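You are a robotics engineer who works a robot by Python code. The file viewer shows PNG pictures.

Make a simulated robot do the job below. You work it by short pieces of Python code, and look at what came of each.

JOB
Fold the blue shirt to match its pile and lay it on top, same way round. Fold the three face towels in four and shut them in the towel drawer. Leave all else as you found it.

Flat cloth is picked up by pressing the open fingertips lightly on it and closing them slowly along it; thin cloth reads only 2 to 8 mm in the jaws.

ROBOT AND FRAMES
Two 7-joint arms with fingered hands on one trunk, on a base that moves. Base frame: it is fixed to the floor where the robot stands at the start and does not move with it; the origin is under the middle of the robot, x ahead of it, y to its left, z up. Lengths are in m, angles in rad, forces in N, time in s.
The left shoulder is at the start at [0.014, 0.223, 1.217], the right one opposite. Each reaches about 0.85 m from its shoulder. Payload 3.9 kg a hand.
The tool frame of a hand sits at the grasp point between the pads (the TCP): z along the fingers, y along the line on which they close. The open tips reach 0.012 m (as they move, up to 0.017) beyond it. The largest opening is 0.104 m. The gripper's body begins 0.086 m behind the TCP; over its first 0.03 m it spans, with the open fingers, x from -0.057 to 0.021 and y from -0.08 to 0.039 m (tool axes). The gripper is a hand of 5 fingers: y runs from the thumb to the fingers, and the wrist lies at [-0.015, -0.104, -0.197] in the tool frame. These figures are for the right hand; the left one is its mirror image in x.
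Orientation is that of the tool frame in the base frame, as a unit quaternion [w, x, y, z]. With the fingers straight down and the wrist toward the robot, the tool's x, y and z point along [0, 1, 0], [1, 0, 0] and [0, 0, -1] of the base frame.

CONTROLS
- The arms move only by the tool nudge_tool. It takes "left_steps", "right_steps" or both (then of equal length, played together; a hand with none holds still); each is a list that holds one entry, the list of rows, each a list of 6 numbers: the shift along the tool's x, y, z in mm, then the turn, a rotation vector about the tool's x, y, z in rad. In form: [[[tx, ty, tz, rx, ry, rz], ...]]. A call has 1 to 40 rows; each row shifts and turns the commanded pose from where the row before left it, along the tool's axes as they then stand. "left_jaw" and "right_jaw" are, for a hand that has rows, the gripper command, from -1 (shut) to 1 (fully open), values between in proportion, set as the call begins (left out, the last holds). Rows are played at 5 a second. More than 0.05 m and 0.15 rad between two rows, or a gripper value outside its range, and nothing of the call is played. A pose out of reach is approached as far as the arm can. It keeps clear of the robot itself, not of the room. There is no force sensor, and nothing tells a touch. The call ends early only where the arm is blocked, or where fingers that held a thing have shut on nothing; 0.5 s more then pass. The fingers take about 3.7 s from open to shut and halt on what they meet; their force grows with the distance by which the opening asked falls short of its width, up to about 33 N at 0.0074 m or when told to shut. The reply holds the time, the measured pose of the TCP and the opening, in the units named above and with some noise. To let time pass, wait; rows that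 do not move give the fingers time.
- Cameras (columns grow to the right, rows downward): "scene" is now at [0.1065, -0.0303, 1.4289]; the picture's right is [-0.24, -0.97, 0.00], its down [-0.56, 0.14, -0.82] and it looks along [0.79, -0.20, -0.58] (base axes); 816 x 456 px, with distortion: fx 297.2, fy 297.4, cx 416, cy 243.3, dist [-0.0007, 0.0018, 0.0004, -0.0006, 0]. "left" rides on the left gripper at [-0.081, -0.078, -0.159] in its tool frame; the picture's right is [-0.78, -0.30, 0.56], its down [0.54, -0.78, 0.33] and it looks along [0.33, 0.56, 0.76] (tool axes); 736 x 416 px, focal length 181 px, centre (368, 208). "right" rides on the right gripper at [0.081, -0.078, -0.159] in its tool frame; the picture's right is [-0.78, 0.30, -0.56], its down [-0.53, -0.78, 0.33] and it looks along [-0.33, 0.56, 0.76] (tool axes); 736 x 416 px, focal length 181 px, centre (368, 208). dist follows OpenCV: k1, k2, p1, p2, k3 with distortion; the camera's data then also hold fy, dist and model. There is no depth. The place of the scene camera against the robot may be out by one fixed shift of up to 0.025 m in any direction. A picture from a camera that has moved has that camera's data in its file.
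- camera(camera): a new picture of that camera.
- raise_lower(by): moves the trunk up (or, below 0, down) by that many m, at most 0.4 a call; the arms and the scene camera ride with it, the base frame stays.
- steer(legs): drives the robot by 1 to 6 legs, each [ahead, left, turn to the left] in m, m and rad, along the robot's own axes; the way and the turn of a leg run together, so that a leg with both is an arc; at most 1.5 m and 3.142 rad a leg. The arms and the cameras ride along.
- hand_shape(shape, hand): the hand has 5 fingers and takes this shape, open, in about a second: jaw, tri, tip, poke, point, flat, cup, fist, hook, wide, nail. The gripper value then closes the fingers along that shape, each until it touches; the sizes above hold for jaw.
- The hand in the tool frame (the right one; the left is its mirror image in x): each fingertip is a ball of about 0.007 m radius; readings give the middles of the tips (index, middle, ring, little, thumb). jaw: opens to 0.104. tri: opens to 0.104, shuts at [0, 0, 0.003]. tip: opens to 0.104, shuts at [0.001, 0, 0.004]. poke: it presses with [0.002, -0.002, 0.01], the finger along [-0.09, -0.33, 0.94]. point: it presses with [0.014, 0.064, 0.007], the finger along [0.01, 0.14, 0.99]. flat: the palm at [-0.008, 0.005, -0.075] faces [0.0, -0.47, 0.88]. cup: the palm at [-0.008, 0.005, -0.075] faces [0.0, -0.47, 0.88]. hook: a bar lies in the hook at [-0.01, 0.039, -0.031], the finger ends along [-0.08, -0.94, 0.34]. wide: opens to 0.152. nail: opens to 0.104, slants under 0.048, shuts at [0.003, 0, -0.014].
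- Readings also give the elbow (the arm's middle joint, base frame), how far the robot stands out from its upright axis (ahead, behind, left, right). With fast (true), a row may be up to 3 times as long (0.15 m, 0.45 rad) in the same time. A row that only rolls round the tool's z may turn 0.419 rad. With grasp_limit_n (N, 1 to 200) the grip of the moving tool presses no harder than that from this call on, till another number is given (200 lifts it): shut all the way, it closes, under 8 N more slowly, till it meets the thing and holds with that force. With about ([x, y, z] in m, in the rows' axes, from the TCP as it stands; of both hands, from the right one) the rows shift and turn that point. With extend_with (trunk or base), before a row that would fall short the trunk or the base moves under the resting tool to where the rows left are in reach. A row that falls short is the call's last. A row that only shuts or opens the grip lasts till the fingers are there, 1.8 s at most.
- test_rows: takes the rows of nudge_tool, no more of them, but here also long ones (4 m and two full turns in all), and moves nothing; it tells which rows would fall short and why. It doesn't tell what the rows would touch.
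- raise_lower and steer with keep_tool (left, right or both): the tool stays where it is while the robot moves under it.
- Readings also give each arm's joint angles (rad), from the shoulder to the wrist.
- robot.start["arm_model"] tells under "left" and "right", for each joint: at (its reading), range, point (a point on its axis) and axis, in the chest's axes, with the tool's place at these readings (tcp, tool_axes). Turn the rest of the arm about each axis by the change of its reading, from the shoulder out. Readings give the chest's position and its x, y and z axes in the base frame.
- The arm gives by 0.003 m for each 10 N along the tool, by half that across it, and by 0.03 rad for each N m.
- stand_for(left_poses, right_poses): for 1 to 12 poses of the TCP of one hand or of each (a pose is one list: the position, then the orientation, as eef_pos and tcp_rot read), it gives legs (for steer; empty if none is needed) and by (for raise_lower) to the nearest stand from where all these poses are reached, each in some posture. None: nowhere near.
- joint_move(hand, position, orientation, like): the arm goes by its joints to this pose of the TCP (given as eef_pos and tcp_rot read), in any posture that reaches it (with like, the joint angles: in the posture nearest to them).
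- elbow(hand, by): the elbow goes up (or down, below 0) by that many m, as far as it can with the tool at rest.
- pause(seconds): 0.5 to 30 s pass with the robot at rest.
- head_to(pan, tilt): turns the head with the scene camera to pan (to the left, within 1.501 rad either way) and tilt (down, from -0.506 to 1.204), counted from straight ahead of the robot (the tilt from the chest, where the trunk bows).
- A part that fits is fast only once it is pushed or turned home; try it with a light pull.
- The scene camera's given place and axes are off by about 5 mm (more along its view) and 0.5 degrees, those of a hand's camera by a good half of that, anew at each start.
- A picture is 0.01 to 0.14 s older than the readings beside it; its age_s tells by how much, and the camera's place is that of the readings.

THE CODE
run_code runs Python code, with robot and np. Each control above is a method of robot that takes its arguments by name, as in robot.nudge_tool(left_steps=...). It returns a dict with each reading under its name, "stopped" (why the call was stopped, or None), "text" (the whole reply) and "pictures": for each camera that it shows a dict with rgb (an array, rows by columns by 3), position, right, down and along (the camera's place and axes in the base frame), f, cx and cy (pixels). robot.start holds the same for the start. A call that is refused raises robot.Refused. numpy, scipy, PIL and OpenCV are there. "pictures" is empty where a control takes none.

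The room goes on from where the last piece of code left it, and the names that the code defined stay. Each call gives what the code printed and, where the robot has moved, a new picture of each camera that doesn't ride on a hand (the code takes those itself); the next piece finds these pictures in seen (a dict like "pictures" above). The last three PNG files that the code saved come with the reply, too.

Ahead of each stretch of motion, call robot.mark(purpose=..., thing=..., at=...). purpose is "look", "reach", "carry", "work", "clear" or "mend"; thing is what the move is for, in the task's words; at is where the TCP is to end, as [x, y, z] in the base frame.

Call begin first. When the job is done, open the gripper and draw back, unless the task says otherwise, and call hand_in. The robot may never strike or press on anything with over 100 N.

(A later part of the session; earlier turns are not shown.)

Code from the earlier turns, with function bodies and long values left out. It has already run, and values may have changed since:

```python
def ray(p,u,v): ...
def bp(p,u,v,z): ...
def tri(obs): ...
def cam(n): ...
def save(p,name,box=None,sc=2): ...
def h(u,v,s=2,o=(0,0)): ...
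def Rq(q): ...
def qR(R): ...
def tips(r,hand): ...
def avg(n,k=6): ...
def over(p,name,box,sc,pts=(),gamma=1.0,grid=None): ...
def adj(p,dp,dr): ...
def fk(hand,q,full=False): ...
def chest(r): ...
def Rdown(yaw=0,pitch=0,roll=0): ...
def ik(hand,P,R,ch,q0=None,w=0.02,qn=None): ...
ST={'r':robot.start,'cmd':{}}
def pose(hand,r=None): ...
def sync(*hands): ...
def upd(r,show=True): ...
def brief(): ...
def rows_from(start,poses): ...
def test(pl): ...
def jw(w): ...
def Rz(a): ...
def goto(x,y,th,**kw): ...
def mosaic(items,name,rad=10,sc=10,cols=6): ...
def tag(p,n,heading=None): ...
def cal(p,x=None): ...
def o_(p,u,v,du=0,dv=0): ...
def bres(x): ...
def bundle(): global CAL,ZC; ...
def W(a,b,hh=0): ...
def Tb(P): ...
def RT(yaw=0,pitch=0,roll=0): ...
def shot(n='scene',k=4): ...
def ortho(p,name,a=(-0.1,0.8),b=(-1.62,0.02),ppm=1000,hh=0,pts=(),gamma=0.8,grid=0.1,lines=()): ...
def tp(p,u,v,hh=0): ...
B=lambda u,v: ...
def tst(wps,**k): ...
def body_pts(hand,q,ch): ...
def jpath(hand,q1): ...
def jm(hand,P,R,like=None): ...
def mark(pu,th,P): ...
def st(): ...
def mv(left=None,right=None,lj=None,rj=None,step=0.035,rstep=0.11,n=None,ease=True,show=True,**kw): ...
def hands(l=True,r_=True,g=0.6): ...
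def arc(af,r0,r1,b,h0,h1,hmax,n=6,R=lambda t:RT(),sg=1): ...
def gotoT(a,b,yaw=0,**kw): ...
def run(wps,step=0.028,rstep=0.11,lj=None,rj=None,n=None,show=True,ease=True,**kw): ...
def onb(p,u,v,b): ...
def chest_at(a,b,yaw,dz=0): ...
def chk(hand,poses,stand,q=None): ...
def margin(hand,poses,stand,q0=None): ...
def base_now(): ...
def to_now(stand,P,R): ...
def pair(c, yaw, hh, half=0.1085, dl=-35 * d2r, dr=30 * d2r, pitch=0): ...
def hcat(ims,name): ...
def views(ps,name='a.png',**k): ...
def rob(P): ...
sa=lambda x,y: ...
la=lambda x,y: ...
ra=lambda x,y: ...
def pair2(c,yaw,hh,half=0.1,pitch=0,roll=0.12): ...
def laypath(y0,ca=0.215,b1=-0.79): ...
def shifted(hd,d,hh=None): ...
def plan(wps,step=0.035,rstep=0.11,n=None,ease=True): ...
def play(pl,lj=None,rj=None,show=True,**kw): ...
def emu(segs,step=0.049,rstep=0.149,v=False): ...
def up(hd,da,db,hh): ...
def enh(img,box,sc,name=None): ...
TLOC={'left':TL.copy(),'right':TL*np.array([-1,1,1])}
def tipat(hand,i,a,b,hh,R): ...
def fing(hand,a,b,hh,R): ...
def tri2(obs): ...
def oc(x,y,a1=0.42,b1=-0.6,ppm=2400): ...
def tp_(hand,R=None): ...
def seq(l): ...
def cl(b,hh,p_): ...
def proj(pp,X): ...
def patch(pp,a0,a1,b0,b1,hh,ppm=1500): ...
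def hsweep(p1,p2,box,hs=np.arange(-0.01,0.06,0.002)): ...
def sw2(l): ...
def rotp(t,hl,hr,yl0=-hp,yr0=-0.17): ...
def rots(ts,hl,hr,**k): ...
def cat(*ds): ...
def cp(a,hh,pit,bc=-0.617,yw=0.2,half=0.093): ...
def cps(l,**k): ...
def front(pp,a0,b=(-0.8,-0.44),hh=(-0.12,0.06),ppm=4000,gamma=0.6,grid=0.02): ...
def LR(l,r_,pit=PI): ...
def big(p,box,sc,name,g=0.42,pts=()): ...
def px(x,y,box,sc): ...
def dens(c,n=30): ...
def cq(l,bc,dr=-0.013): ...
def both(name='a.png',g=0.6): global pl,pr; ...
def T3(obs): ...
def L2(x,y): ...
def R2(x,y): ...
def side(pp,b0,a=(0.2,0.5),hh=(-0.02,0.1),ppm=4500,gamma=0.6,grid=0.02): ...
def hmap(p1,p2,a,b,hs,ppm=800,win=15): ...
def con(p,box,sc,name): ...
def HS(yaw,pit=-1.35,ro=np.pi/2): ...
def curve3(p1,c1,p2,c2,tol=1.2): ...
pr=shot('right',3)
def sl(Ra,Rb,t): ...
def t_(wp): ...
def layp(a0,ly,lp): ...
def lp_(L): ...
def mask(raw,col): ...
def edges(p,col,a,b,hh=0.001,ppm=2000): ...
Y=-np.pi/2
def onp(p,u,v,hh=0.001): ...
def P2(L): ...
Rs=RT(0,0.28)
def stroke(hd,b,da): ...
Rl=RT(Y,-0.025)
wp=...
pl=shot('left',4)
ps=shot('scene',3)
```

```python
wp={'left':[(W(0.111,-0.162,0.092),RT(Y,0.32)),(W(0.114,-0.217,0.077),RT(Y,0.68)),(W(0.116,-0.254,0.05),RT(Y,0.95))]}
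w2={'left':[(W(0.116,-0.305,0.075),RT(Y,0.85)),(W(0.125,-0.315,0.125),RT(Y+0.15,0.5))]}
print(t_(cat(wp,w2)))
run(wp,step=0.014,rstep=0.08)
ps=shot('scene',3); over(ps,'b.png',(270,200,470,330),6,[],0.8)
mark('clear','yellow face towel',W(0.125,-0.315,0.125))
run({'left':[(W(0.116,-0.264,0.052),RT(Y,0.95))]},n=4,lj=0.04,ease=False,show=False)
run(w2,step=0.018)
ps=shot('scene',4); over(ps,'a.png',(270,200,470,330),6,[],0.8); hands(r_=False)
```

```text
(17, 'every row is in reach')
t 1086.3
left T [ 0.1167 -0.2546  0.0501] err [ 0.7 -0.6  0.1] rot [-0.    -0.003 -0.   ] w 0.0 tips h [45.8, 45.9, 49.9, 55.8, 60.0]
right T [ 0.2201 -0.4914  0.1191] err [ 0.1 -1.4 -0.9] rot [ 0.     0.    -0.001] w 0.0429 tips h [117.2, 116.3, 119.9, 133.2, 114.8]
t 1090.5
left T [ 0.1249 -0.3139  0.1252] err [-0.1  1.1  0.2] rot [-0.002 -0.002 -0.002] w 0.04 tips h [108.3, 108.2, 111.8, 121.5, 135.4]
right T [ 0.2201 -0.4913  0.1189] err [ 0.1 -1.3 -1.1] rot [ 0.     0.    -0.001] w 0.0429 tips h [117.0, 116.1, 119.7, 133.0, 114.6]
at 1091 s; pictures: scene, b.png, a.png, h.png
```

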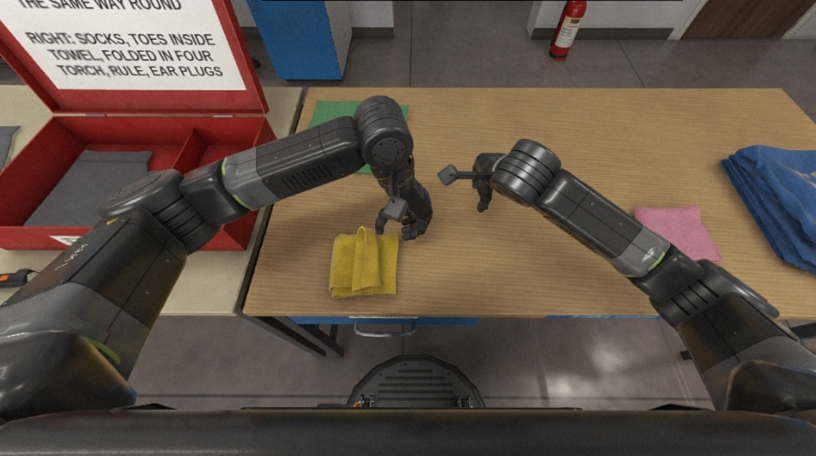

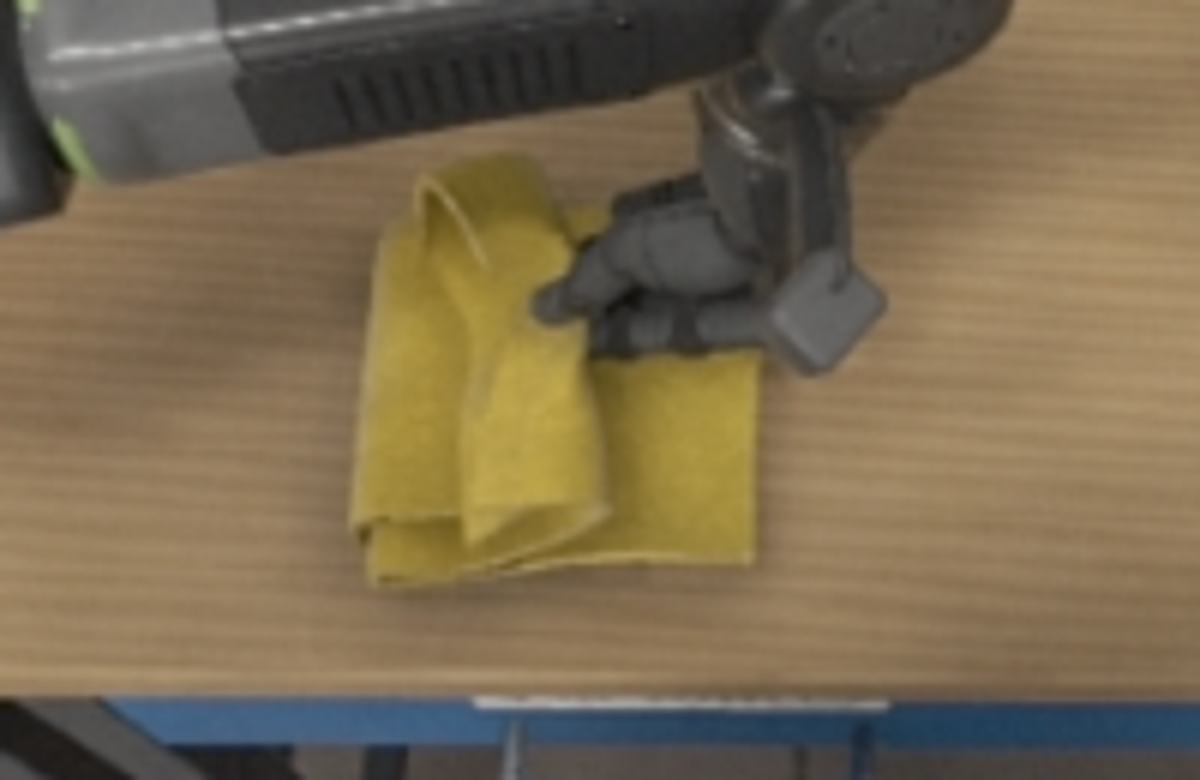

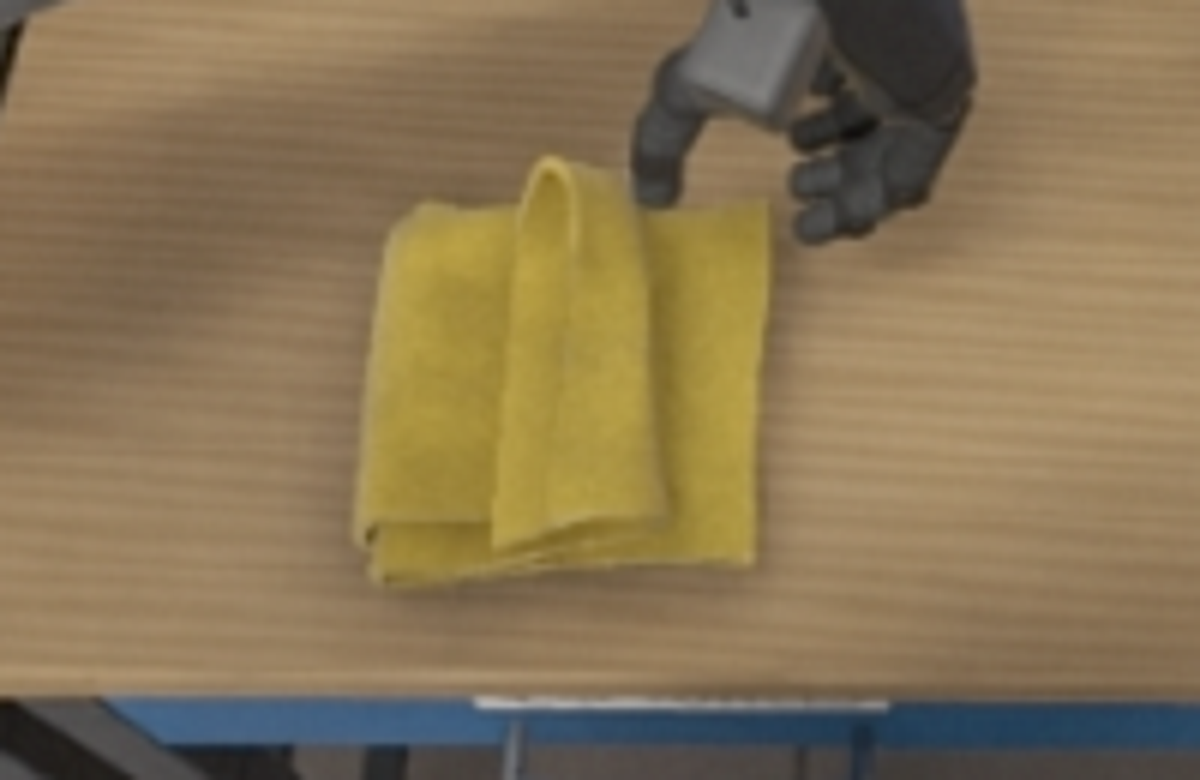

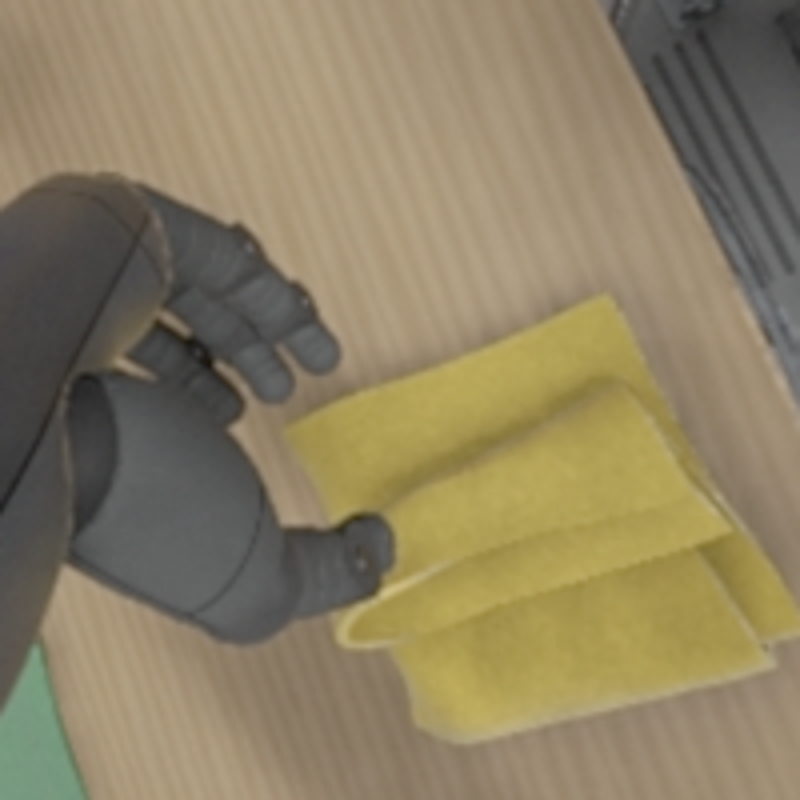

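```python
pl=shot('left',4)
def S6(x,y): return (ps,270+x/6-.42,200+y/6-.42)
def H4(x,y): return (pl,290+x/4-.38,130+y/4-.38)
for nm,s,q in[('tail corner',(493,552),(731,536)),('crest near',(668,518),(618,380)),('loop',(548,157),(338,632)),('base far right',(768,202),(286,430)),('base near right',(752,562),(608,294)),('fold near',(358,530),(775,662))]:
    print(nm,T3([S6(*s),H4(*q)]))
print(curve3(pl,[H4(560,590)[1:],H4(470,618)[1:]],ps,[S6(493,552)[1:],S6(505,380)[1:],S6(518,215)[1:]]))
print(curve3(pl,[H4(560,527)[1:],H4(470,556)[1:]],ps,[S6(548,530)[1:],S6(565,380)[1:],S6(578,230)[1:]]))
print(TLOC)
```

```text
tail corner (array([ 0.042, -0.221,  0.018]), [[-0.6, -0.3], [-0.1, -1.1]])
crest near (array([ 0.055, -0.284,  0.017]), [[0.3, 0.1], [0.1, 0.4]])
loop (array([ 0.197, -0.23 ,  0.03 ]), [[0.3, 0.5], [-0.5, 0.7]])
base far right (array([ 0.19 , -0.314,  0.011]), [[0.1, -0.0], [0.0, 0.1]])
base near right (array([ 0.045, -0.314, -0.001]), [[0.3, -0.0], [0.2, 0.4]])
fold near (array([ 0.048, -0.175,  0.021]), [[0.2, 0.1], [-0.1, 0.4]])
[((429.62, 277.12), [0.105, -0.221, 0.026], 0.4), ((407.12, 284.12), [0.142, -0.221, 0.027], 0.0)]
[((429.62, 261.37), [0.095, -0.244, 0.028], 0.0), ((407.12, 268.62), [0.131, -0.244, 0.03], 0.1)]
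{'left': array([[-0.0056,  0.0299,  0.0033],
       [ 0.0106,  0.0297,  0.0049],
       [ 0.0268,  0.0299,  0.0001],
       [ 0.0429,  0.0317, -0.0116],
       [ 0.0001, -0.0314,  0.0031]]), 'right': array([[ 0.0056,  0.0299,  0.0033],
       [-0.0106,  0.0297,  0.0049],
       [-0.0268,  0.0299,  0.0001],
       [-0.0429,  0.0317, -0.0116],
       [-0.0001, -0.0314,  0.0031]])}
at 1091 s; pictures: none, as the robot has not moved
```

```python
def th(a,b,hh,R,op=0.08): return (W(a,b,hh)-R@np.array([0,-(op/2+0.008),0.002]),R)
Rs=RT(Y,-0.42)
wp1={'left':[th(0.12,-0.235,0.10,RT(Y,0.05)),th(0.115,-0.198,0.055,RT(Y,-0.3)),th(0.115,-0.200,0.024,Rs)]}
wp2={'left':[th(0.115,-0.235,0.022,Rs),th(0.115,-0.27,0.028,Rs),th(0.115,-0.30,0.036,Rs),th(0.12,-0.33,0.055,Rs),th(0.13,-0.335,0.09,RT(Y+0.15,-0.35))]}
print(t_(cat(wp1,wp2)))
mark('mend','yellow face towel',wp2['left'][-1][0])
run(wp1,lj=0.08,step=0.02,show=False)
run(wp2,step=0.011)
ps=shot('scene',4); over(ps,'a.png',(270,200,470,330),6,[],0.8); pl=shot('left',4); over(pl,'b.png',(300,150,600,416),4,[],0.8)
```

```text
(18, 'every row is in reach')
t 1098.5
left T [ 0.1371 -0.3789  0.1082] err [ 0.4 -0.  -0.1] rot [0.002 0.002 0.001] w 0.0798 tips h [120.8, 120.2, 123.9, 138.3, 89.4]
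right T [ 0.22  -0.491  0.119] err [-0. -1. -1.] rot [ 0.     0.    -0.001] w 0.0429 tips h [117.1, 116.2, 119.8, 133.1, 114.7]
at 1099 s; pictures: scene, a.png, b.png
```

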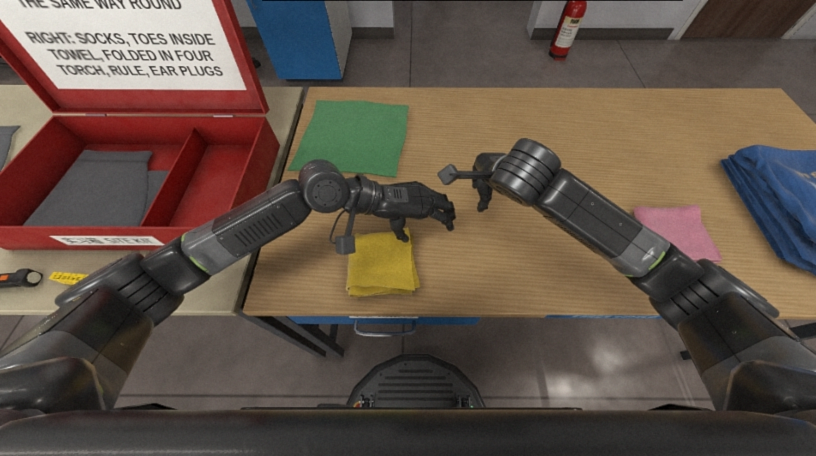

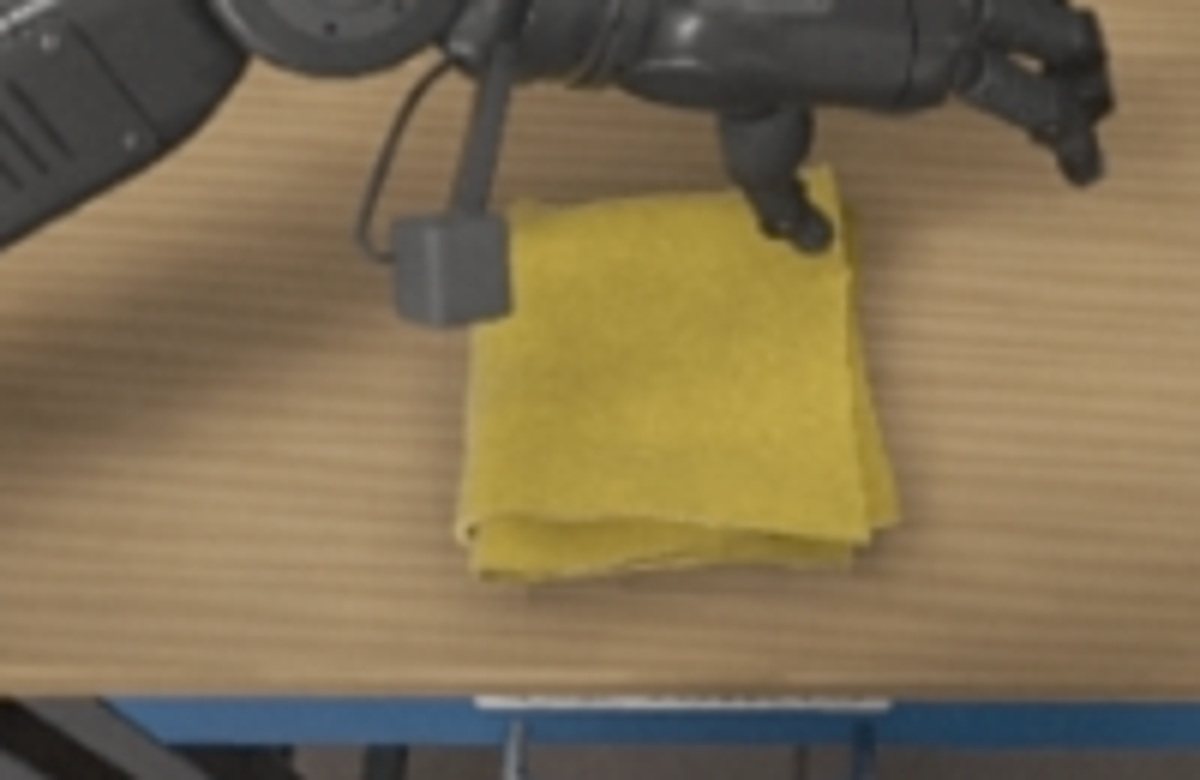

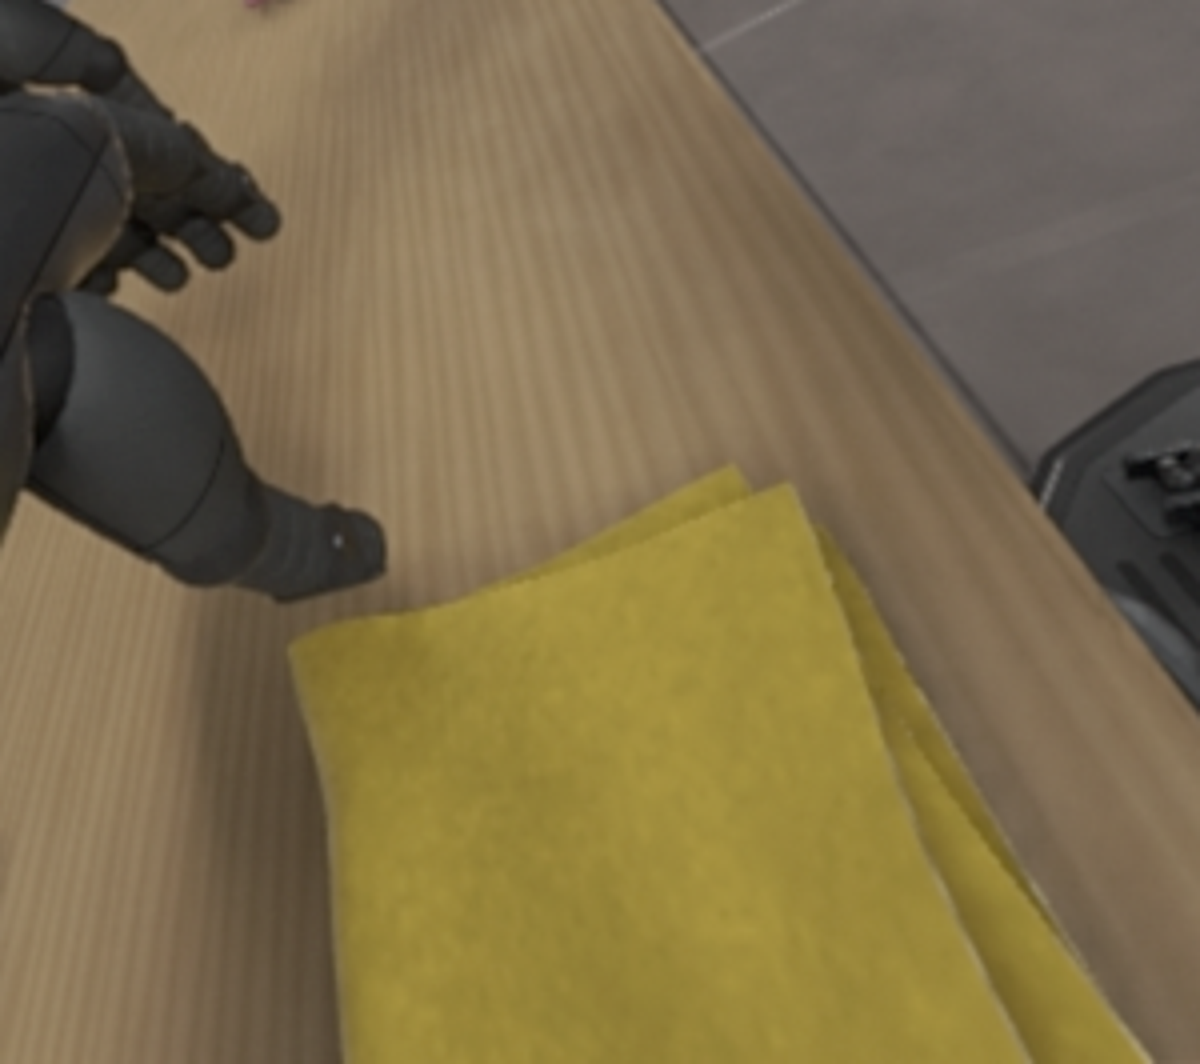

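```python
p=shot('scene',4); over(p,'s.png',(0,0,816,456),2,[],0.8,grid=50)
ortho(p,'o.png',a=(-0.1,0.8),b=(-1.2,0.2),ppm=1000)
both('a.png'); brief(); st()
```

```text
t 1098.5 stopped None base [0.421, -0.5283, -0.057] chest [0.3922, -0.5285, 1.2195] out [0.53, 0.35, 0.47, 0.47]
  left [0.8039, -0.5751, 0.8922] w 0.0798 err [ 0.4 -0.  -0.1] q [0.731, 0.59, -1.047, 1.845, 1.379, -0.81, -0.569] el [0.646, -0.151, 1.014]
  right [0.88, -0.6919, 0.903] w 0.0429 err [-0.1 -1.  -1. ] q [0.696, 0.6, -0.902, 2.014, 0.346, -1.518, 0.979] el [0.594, -0.936, 1.011]
left T [ 0.1371 -0.3789  0.1082] err [ 0.4 -0.  -0.1] rot [0.002 0.002 0.001] w 0.0798 tips h [120.8, 120.2, 123.9, 138.3, 89.4]
right T [ 0.22  -0.491  0.119] err [-0. -1. -1.] rot [ 0.     0.    -0.001] w 0.0429 tips h [117.1, 116.2, 119.8, 133.1, 114.7]
at 1099 s; pictures: s.png, o.png, a.png
```

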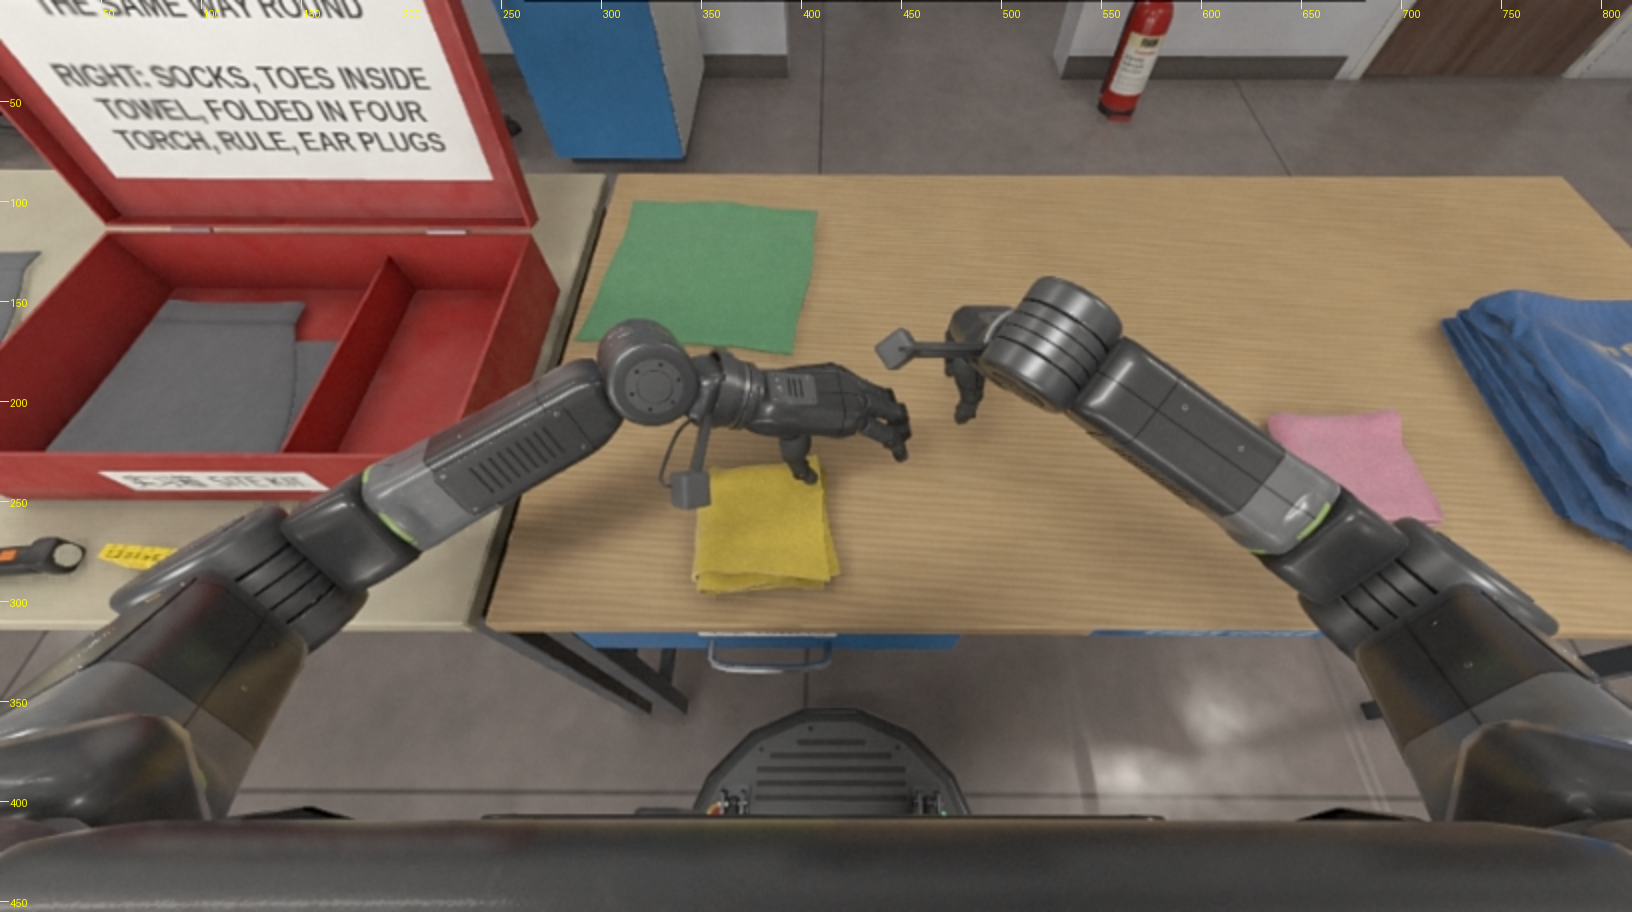

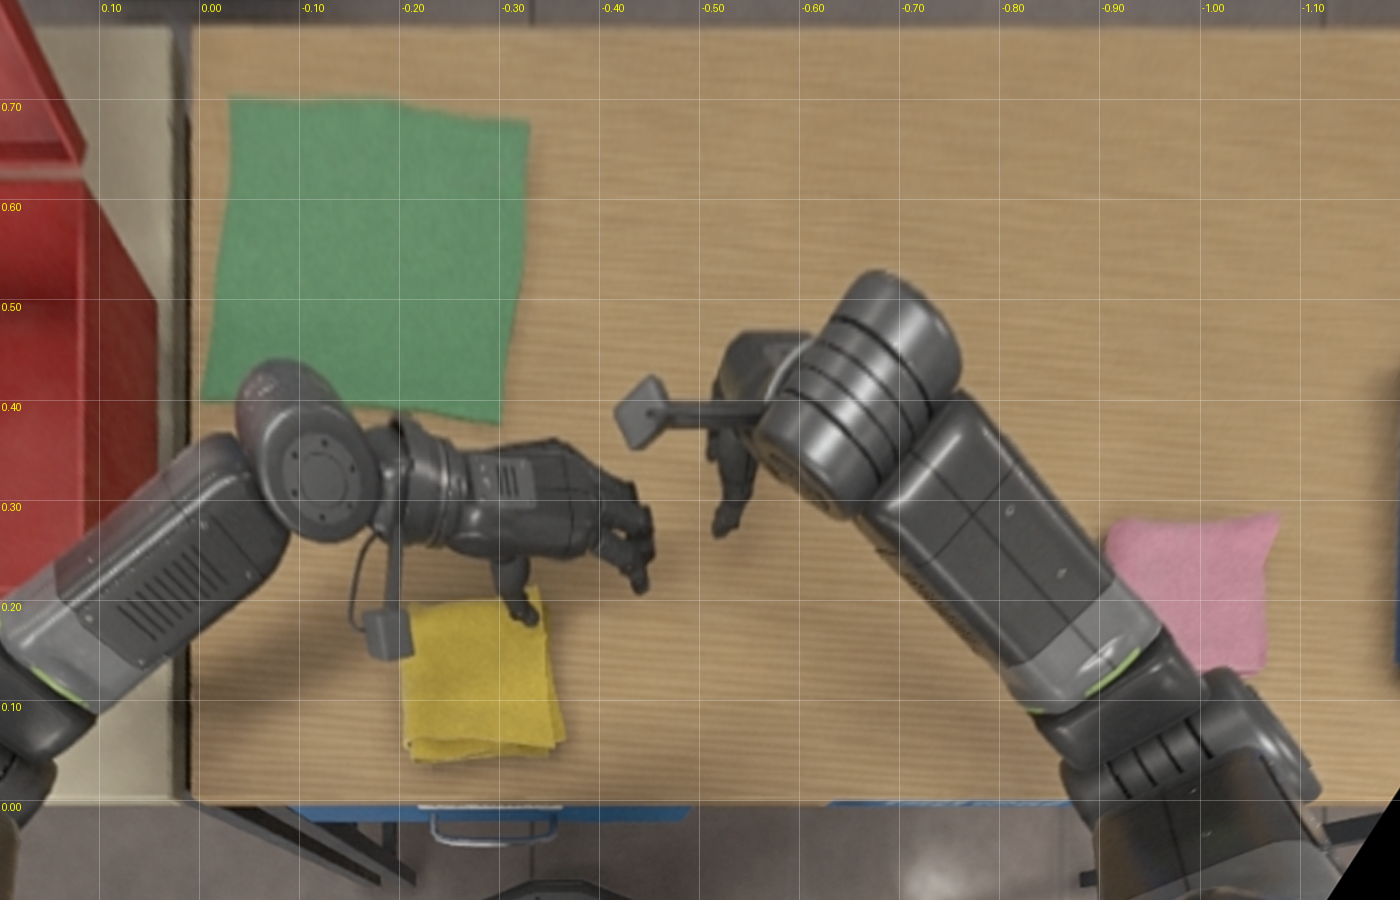

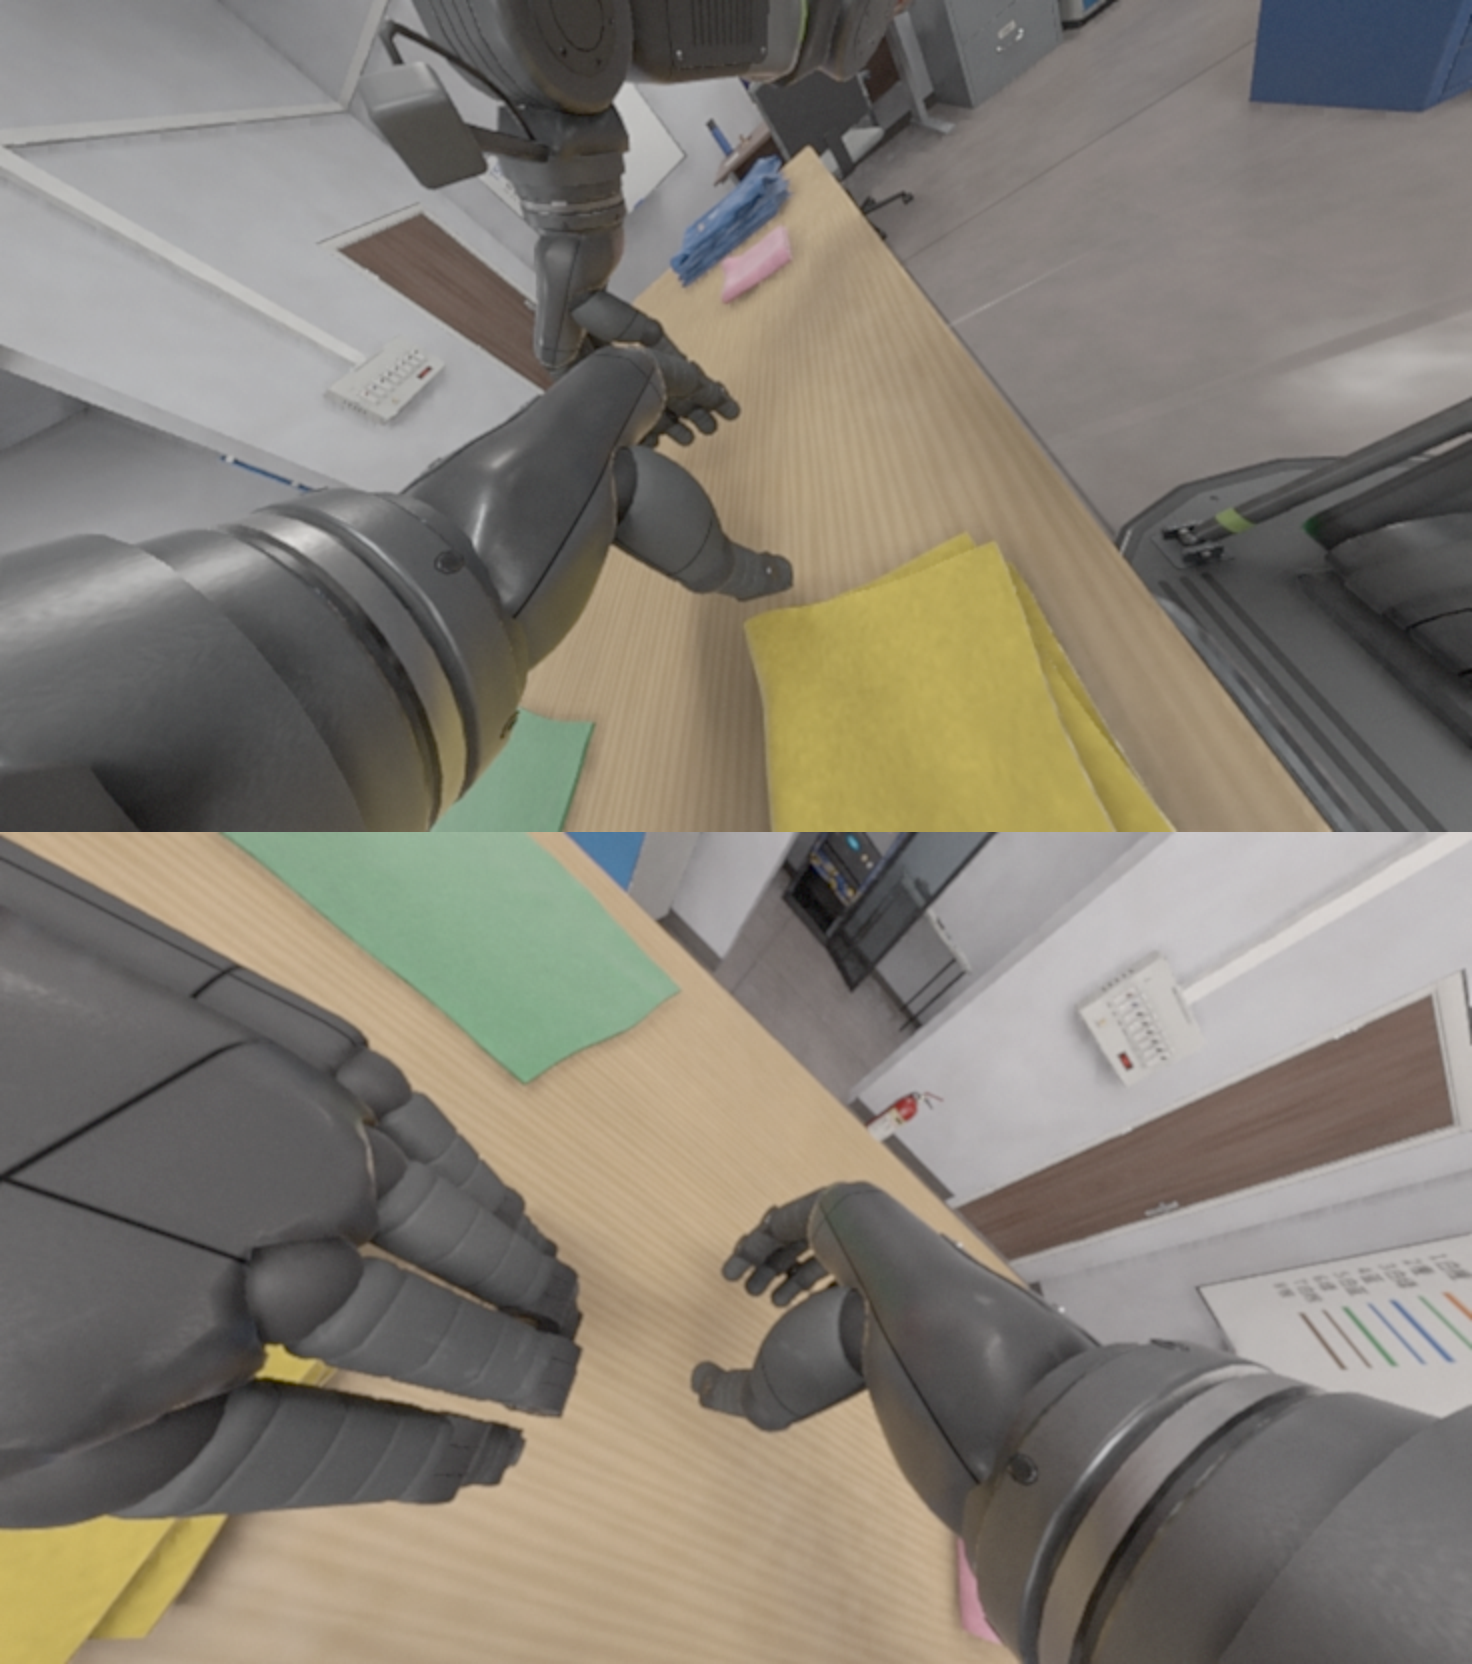

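```python
edges(p,'green',(0.3,0.76),(-0.4,0.03))
Rg=RT(-0.065,-0.025)
for S in [(-0.2,-0.355,0),(-0.2,-0.30,0),(-0.2,-0.25,0),(-0.2,-0.30,0.1)]:
    seq=[{'left':[(W(0.43,-0.042,0.06),Rg),(W(0.45,-0.042,0.0075),Rg)],'right':[(W(0.412,-0.272,0.06),Rg),(W(0.432,-0.272,0.0075),Rg)]}]
    print(S,emu([(S,seq[0])]))
    s2={'left':[(W(0.45,-0.042,0.0075),Rg),(W(0.42,-0.12,0.22),RT(0,-0.1)),(W(0.25,-0.42,0.31),RT(0,0))],'right':[(W(0.432,-0.272,0.0075),Rg),(W(0.41,-0.35,0.22),RT(0,-0.1)),(W(0.25,-0.65,0.31),RT(0,0))]}
    print('   ',emu([(S,s2)]))
```

```text
b -0.016 near 0.3965 far 0.5275
 b -0.0905 near 0.4335 far 0.6985
 b -0.165 near 0.3915 far 0.7005
 b -0.2395 near 0.3835 far 0.688
 b -0.314 near 0.48 far 0.679
 a 0.6865 left -0.03 right -0.246
 a 0.5875 left -0.0255 right -0.3255
 a 0.4885 left -0.014 right -0.316
 a 0.3895 left -0.139 right -0.303
(-0.2, -0.355, 0) (11, "right hand would fall short: row 11 (row 11: the arm would meet the robot's body; short by 0.011 m and 0.0 rad; the last pose is in reach with the trunk moved by -0.15 m")
    (22, 'right hand would fall short: row 9, 10 (row 9: the arm is stretched; short by 0.005 m and 0.0 rad; another posture of the arm reaches the last pose')
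(-0.2, -0.3, 0) (11, 'every row is in reach')
    (22, 'every row is in reach')
(-0.2, -0.25, 0) (11, 'every row is in reach')
    (22, 'every row is in reach')
(-0.2, -0.3, 0.1) (10, 'every row is in reach')
    (21, 'every row is in reach')
at 1099 s; pictures: scene
```

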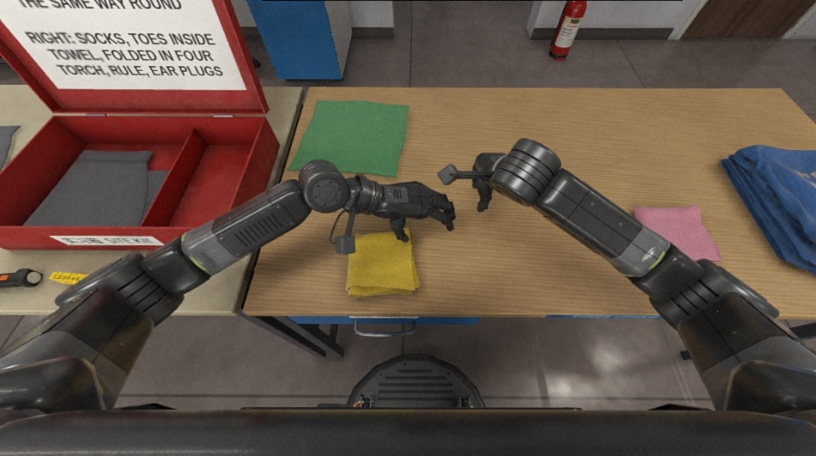

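```python
mark('reach','green face towel',W(0.43,-0.042,0.05))
gotoT(-0.2,-0.285,0); sync()
PL=Tb(ST['cmd']['left'][0]); PR=Tb(ST['cmd']['right'][0]); print(PL,PR)
wp={'left':[(W(0.32,-0.13,0.12),RT(-0.65,-0.2)),(W(0.428,-0.042,0.05),Rg)],'right':[(W(0.34,-0.37,0.11),RT(-0.03,-0.05)),(W(0.412,-0.272,0.05),Rg)]}
print(t_(wp))
run(wp,lj=0.045,rj=0.045)
both('a.png'); p=shot('scene',4); ortho(p,'o.png',a=(0.2,0.8),b=(-0.5,0.2),ppm=1600)
```

```text
t 1100.2 stopped None base [0.469, -0.4633, -0.058] chest [0.4442, -0.4617, 1.2195] out [0.53, 0.35, 0.47, 0.47]
  left [0.8555, -0.5087, 0.8917] w 0.0798 err [0. 0. 0.] q [0.73, 0.592, -1.047, 1.845, 1.381, -0.81, -0.571] el [0.698, -0.085, 1.014]
  right [0.9316, -0.6259, 0.9031] w 0.0429 err [0. 0. 0.] q [0.696, 0.6, -0.902, 2.014, 0.346, -1.518, 0.979] el [0.645, -0.87, 1.011]
robot T [-0.2039 -0.2872] 0.0014999999999999944
[ 0.1846 -0.3096  0.1077] [ 0.2676 -0.422   0.1191]
(16, 'every row is in reach')
t 1104.7
left T [ 0.4281 -0.0422  0.0499] err [ 0.1 -0.2 -0.1] rot [ 0.    -0.002 -0.007] w 0.0455 tips h [46.8, 47.2, 50.5, 64.1, 46.8]
right T [ 0.4116 -0.2714  0.0498] err [-0.4  0.6 -0.2] rot [-0.003 -0.005  0.006] w 0.0434 tips h [47.3, 46.5, 50.6, 62.6, 46.1]
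at 1105 s; pictures: scene, a.png, o.png
```

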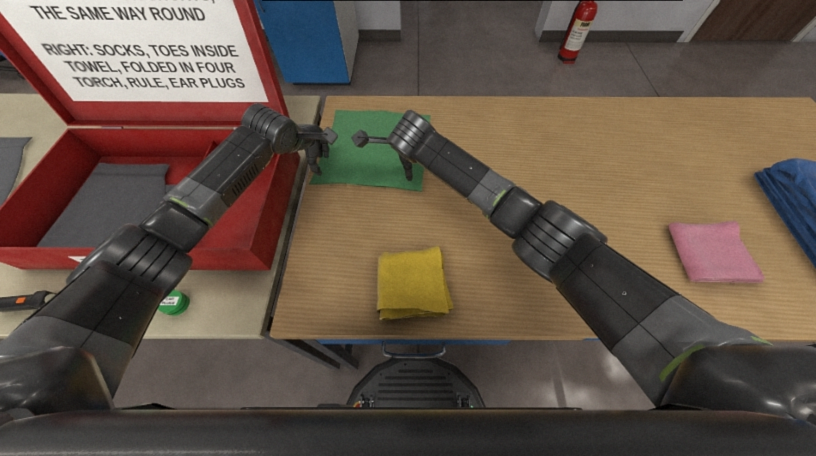

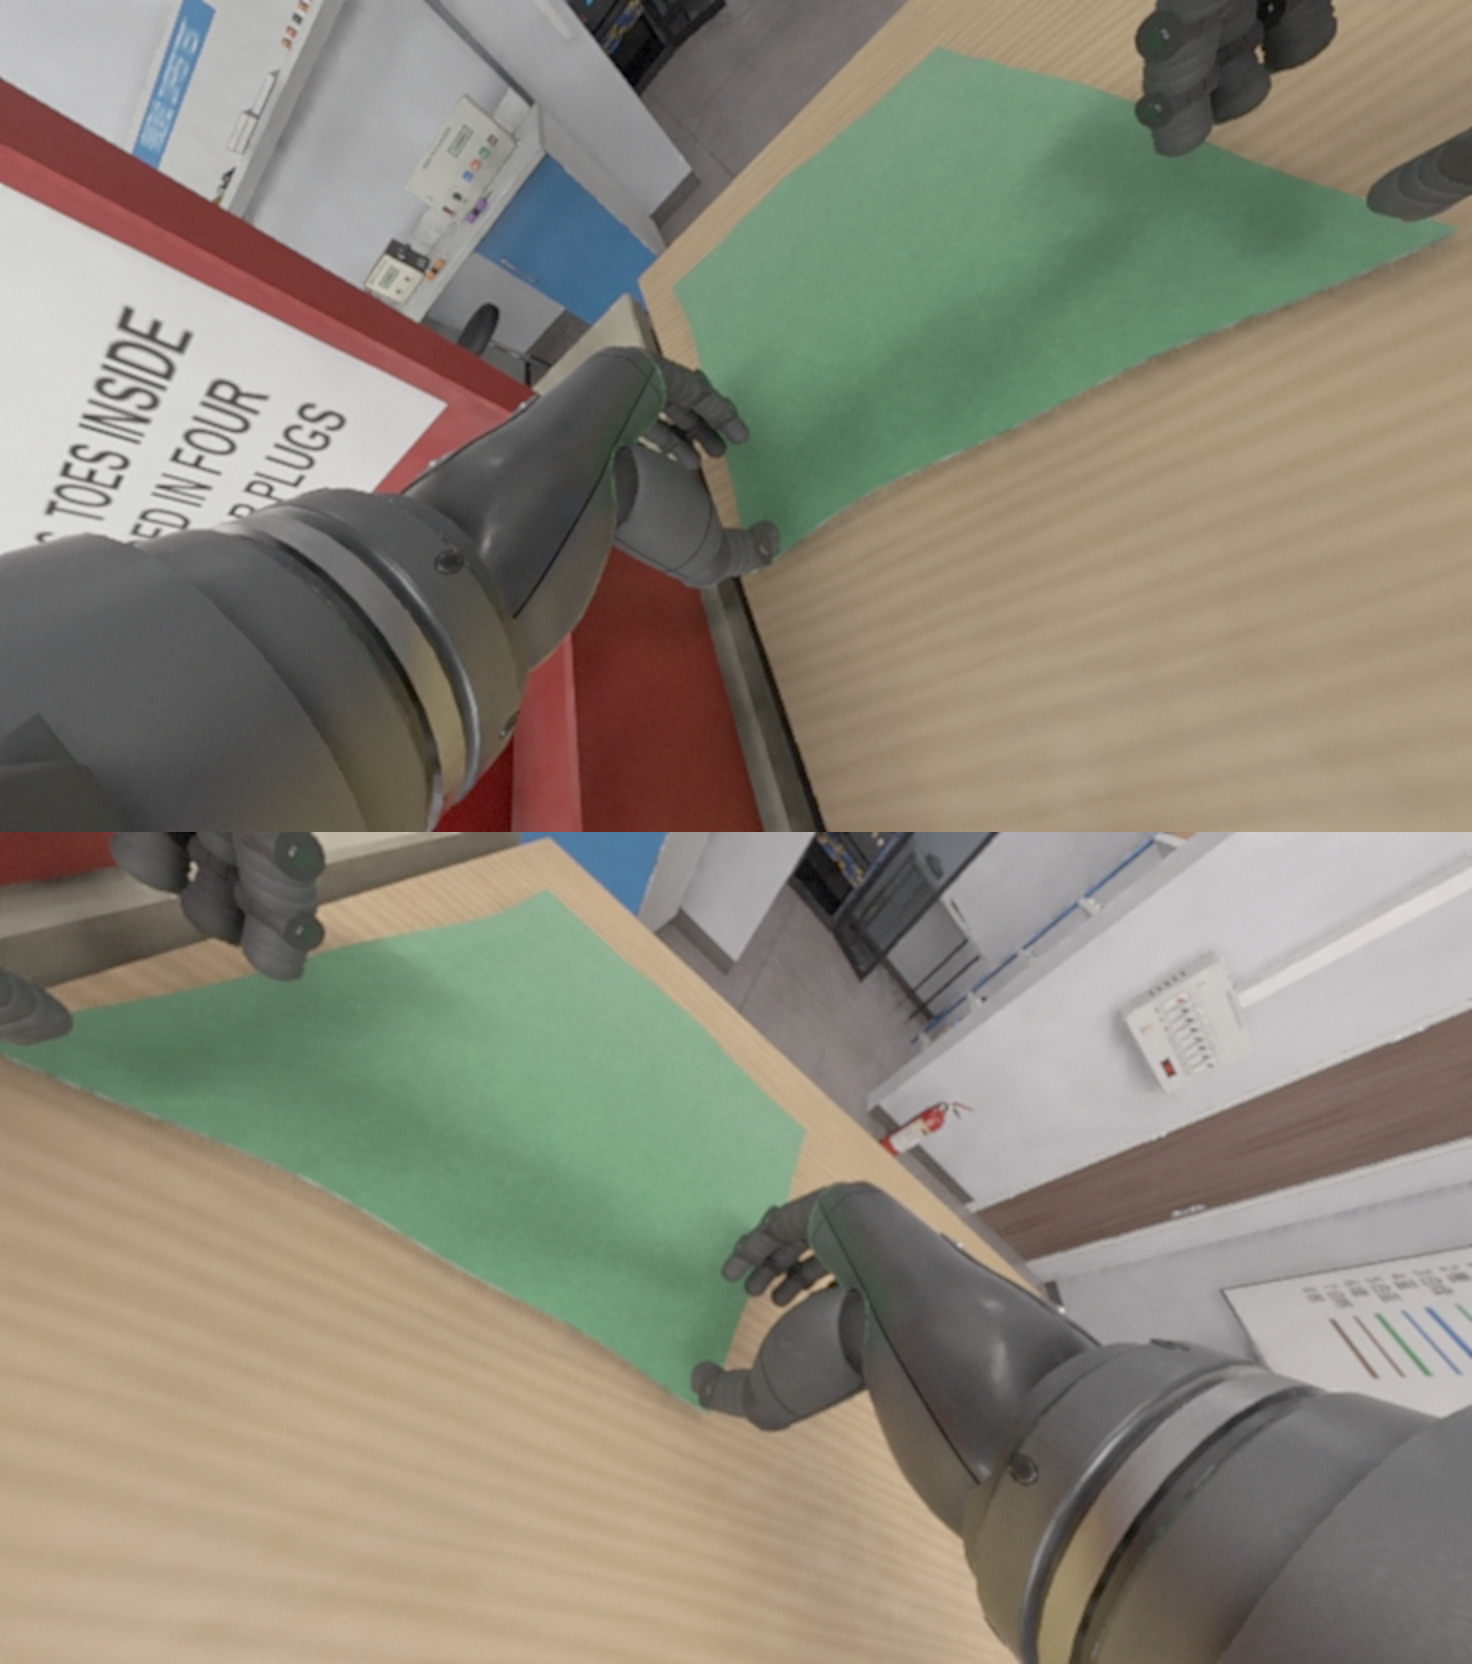

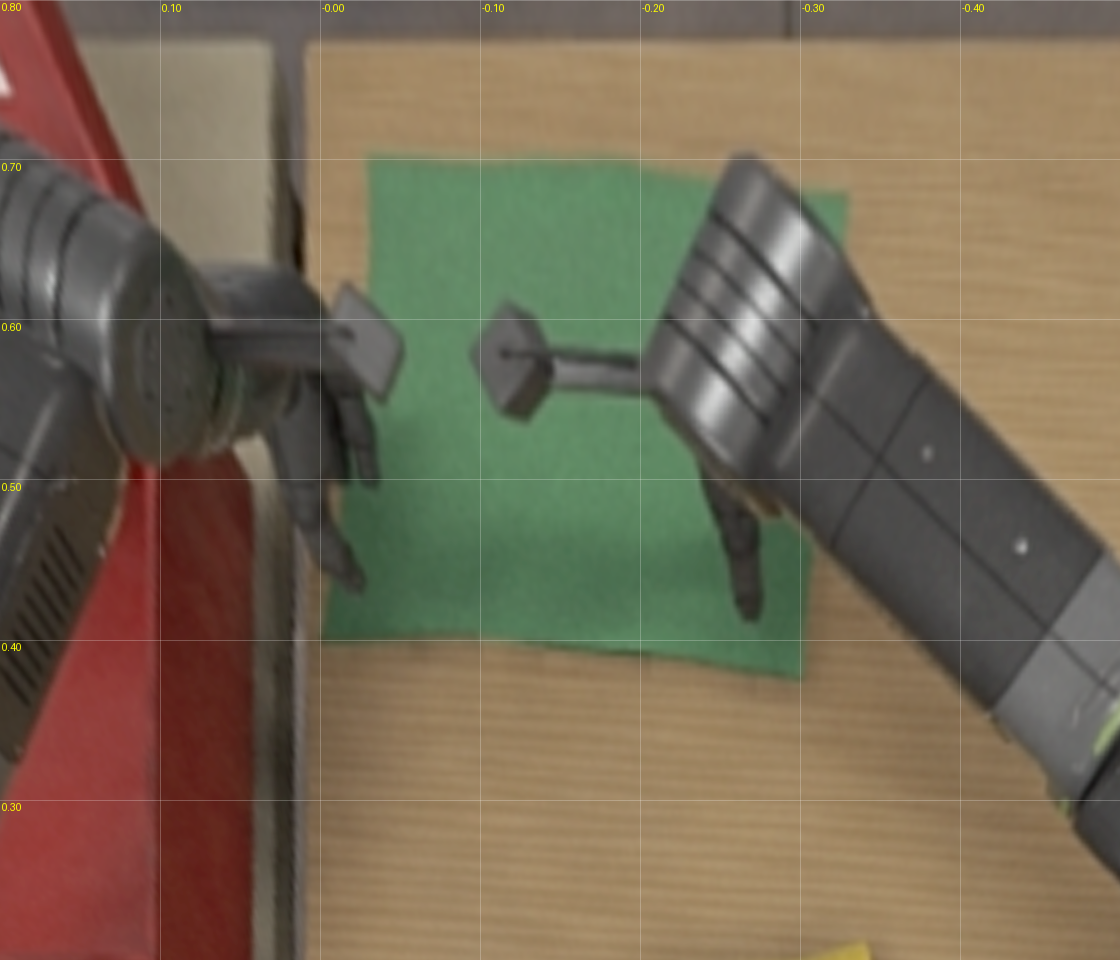

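```python
for (x,y) in [(782,555),(850,506),(950,458),(1100,388),(1250,318),(1380,267),(1452,233),(1370,200),(1200,140)]: print('L',onp(pl,*L2(x,y)))
for (x,y) in [(705,1413),(640,1372),(520,1305),(340,1198),(150,1117),(5,1057),(730,1340),(790,1195),(80,1012),(240,965)]: print('R',onp(pr,*R2(x,y)))
print([np.round(Tb(t),4) for t in tips(ST['r'],'left')]); print([np.round(Tb(t),4) for t in tips(ST['r'],'right')])
print(T3([(pl,*L2(1452,233)),(pr,*R2(707,1413))]), T3([(pl,*L2(940,46)),(pr,*R2(805,1133))]), T3([(pl,*L2(676,290)),(pr,*R2(548,890))]))
```

```text
Traceback (most recent call last):
  File "code218", line 1, in <module>
    for (x,y) in [(782,555),(850,506),(950,458),(1100,388),(1250,318),(1380,267),(1452,233),(1370,200),(1200,140)]: print('L',onp(pl,*L2(x,y)))
                                                                                                                              ~~~^^^^^^^^^^^^^
  File "code204", line 6, in onp
    d=ray(p,u,v); o=np.array(p['position']); return np.round(Tb(o+d*(ZT+hh-o[2])/d[2]),4)
  File "code2", line 10, in ray
    x=(u-p['cx'])/fx; y=(v-p['cy'])/fy
       ~^~~~~~~~
TypeError: unsupported operand type(s) for -: 'dict' and 'float'
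at 1105 s; pictures: none, as the robot has not moved
```

```python
for (x,y) in [(782,555),(850,506),(950,458),(1100,388),(1250,318),(1380,267),(1452,233),(1370,200),(1200,140)]: print('L',onp(*L2(x,y)))
for (x,y) in [(705,1413),(640,1372),(520,1305),(340,1198),(150,1117),(5,1057),(730,1340),(790,1195),(80,1012),(240,965)]: print('R',onp(*R2(x,y)))
print([np.round(Tb(t),4) for t in tips(ST['r'],'left')]); print([np.round(Tb(t),4) for t in tips(ST['r'],'right')])
print(T3([L2(1452,233),R2(707,1413)]), T3([L2(940,46),R2(805,1133)]), T3([L2(676,290),R2(548,890)]))
```

```text
L [ 0.3987 -0.0258  0.001 ]
L [ 0.4025 -0.0762  0.001 ]
L [ 0.3971 -0.133   0.001 ]
L [ 0.3899 -0.1996  0.001 ]
L [ 0.3844 -0.251   0.001 ]
L [ 0.3778 -0.284   0.001 ]
L [ 0.3761 -0.3014  0.001 ]
L [ 0.3994 -0.3047  0.001 ]
L [ 0.4637 -0.3108  0.001 ]
R [ 0.3742 -0.298   0.001 ]
R [ 0.3815 -0.2521  0.001 ]
R [ 0.389  -0.1829  0.001 ]
R [ 0.4001 -0.1014  0.001 ]
R [ 0.3983 -0.045   0.001 ]
R [ 0.3968 -0.0122  0.001 ]
R [ 0.4213 -0.3019  0.001 ]
R [ 0.5731 -0.3248  0.001 ]
R [ 0.4223 -0.0072  0.001 ]
R [ 0.4761 -0.0101  0.001 ]
[array([ 0.4569, -0.05  ,  0.0468]), array([ 0.4592, -0.0332,  0.0472]), array([ 0.4599, -0.0168,  0.0505]), array([ 0.4624, -0.0025,  0.0641]), array([ 0.3972, -0.0399,  0.0468])]
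[array([ 0.4403, -0.2669,  0.0473]), array([ 0.44  , -0.2841,  0.0465]), array([ 0.4402, -0.3003,  0.0506]), array([ 0.441 , -0.316 ,  0.0626]), array([ 0.3815, -0.2699,  0.0461])]
(array([ 0.374, -0.296,  0.007]), [[1.4, 0.7], [0.3, -0.7]]) (array([ 0.668, -0.327,  0.004]), [[0.8, 1.8], [0.9, -1.1]]) (array([ 0.692, -0.034,  0.002]), [[-0.2, -0.4], [-0.3, 0.5]])
at 1105 s; pictures: none, as the robot has not moved
```

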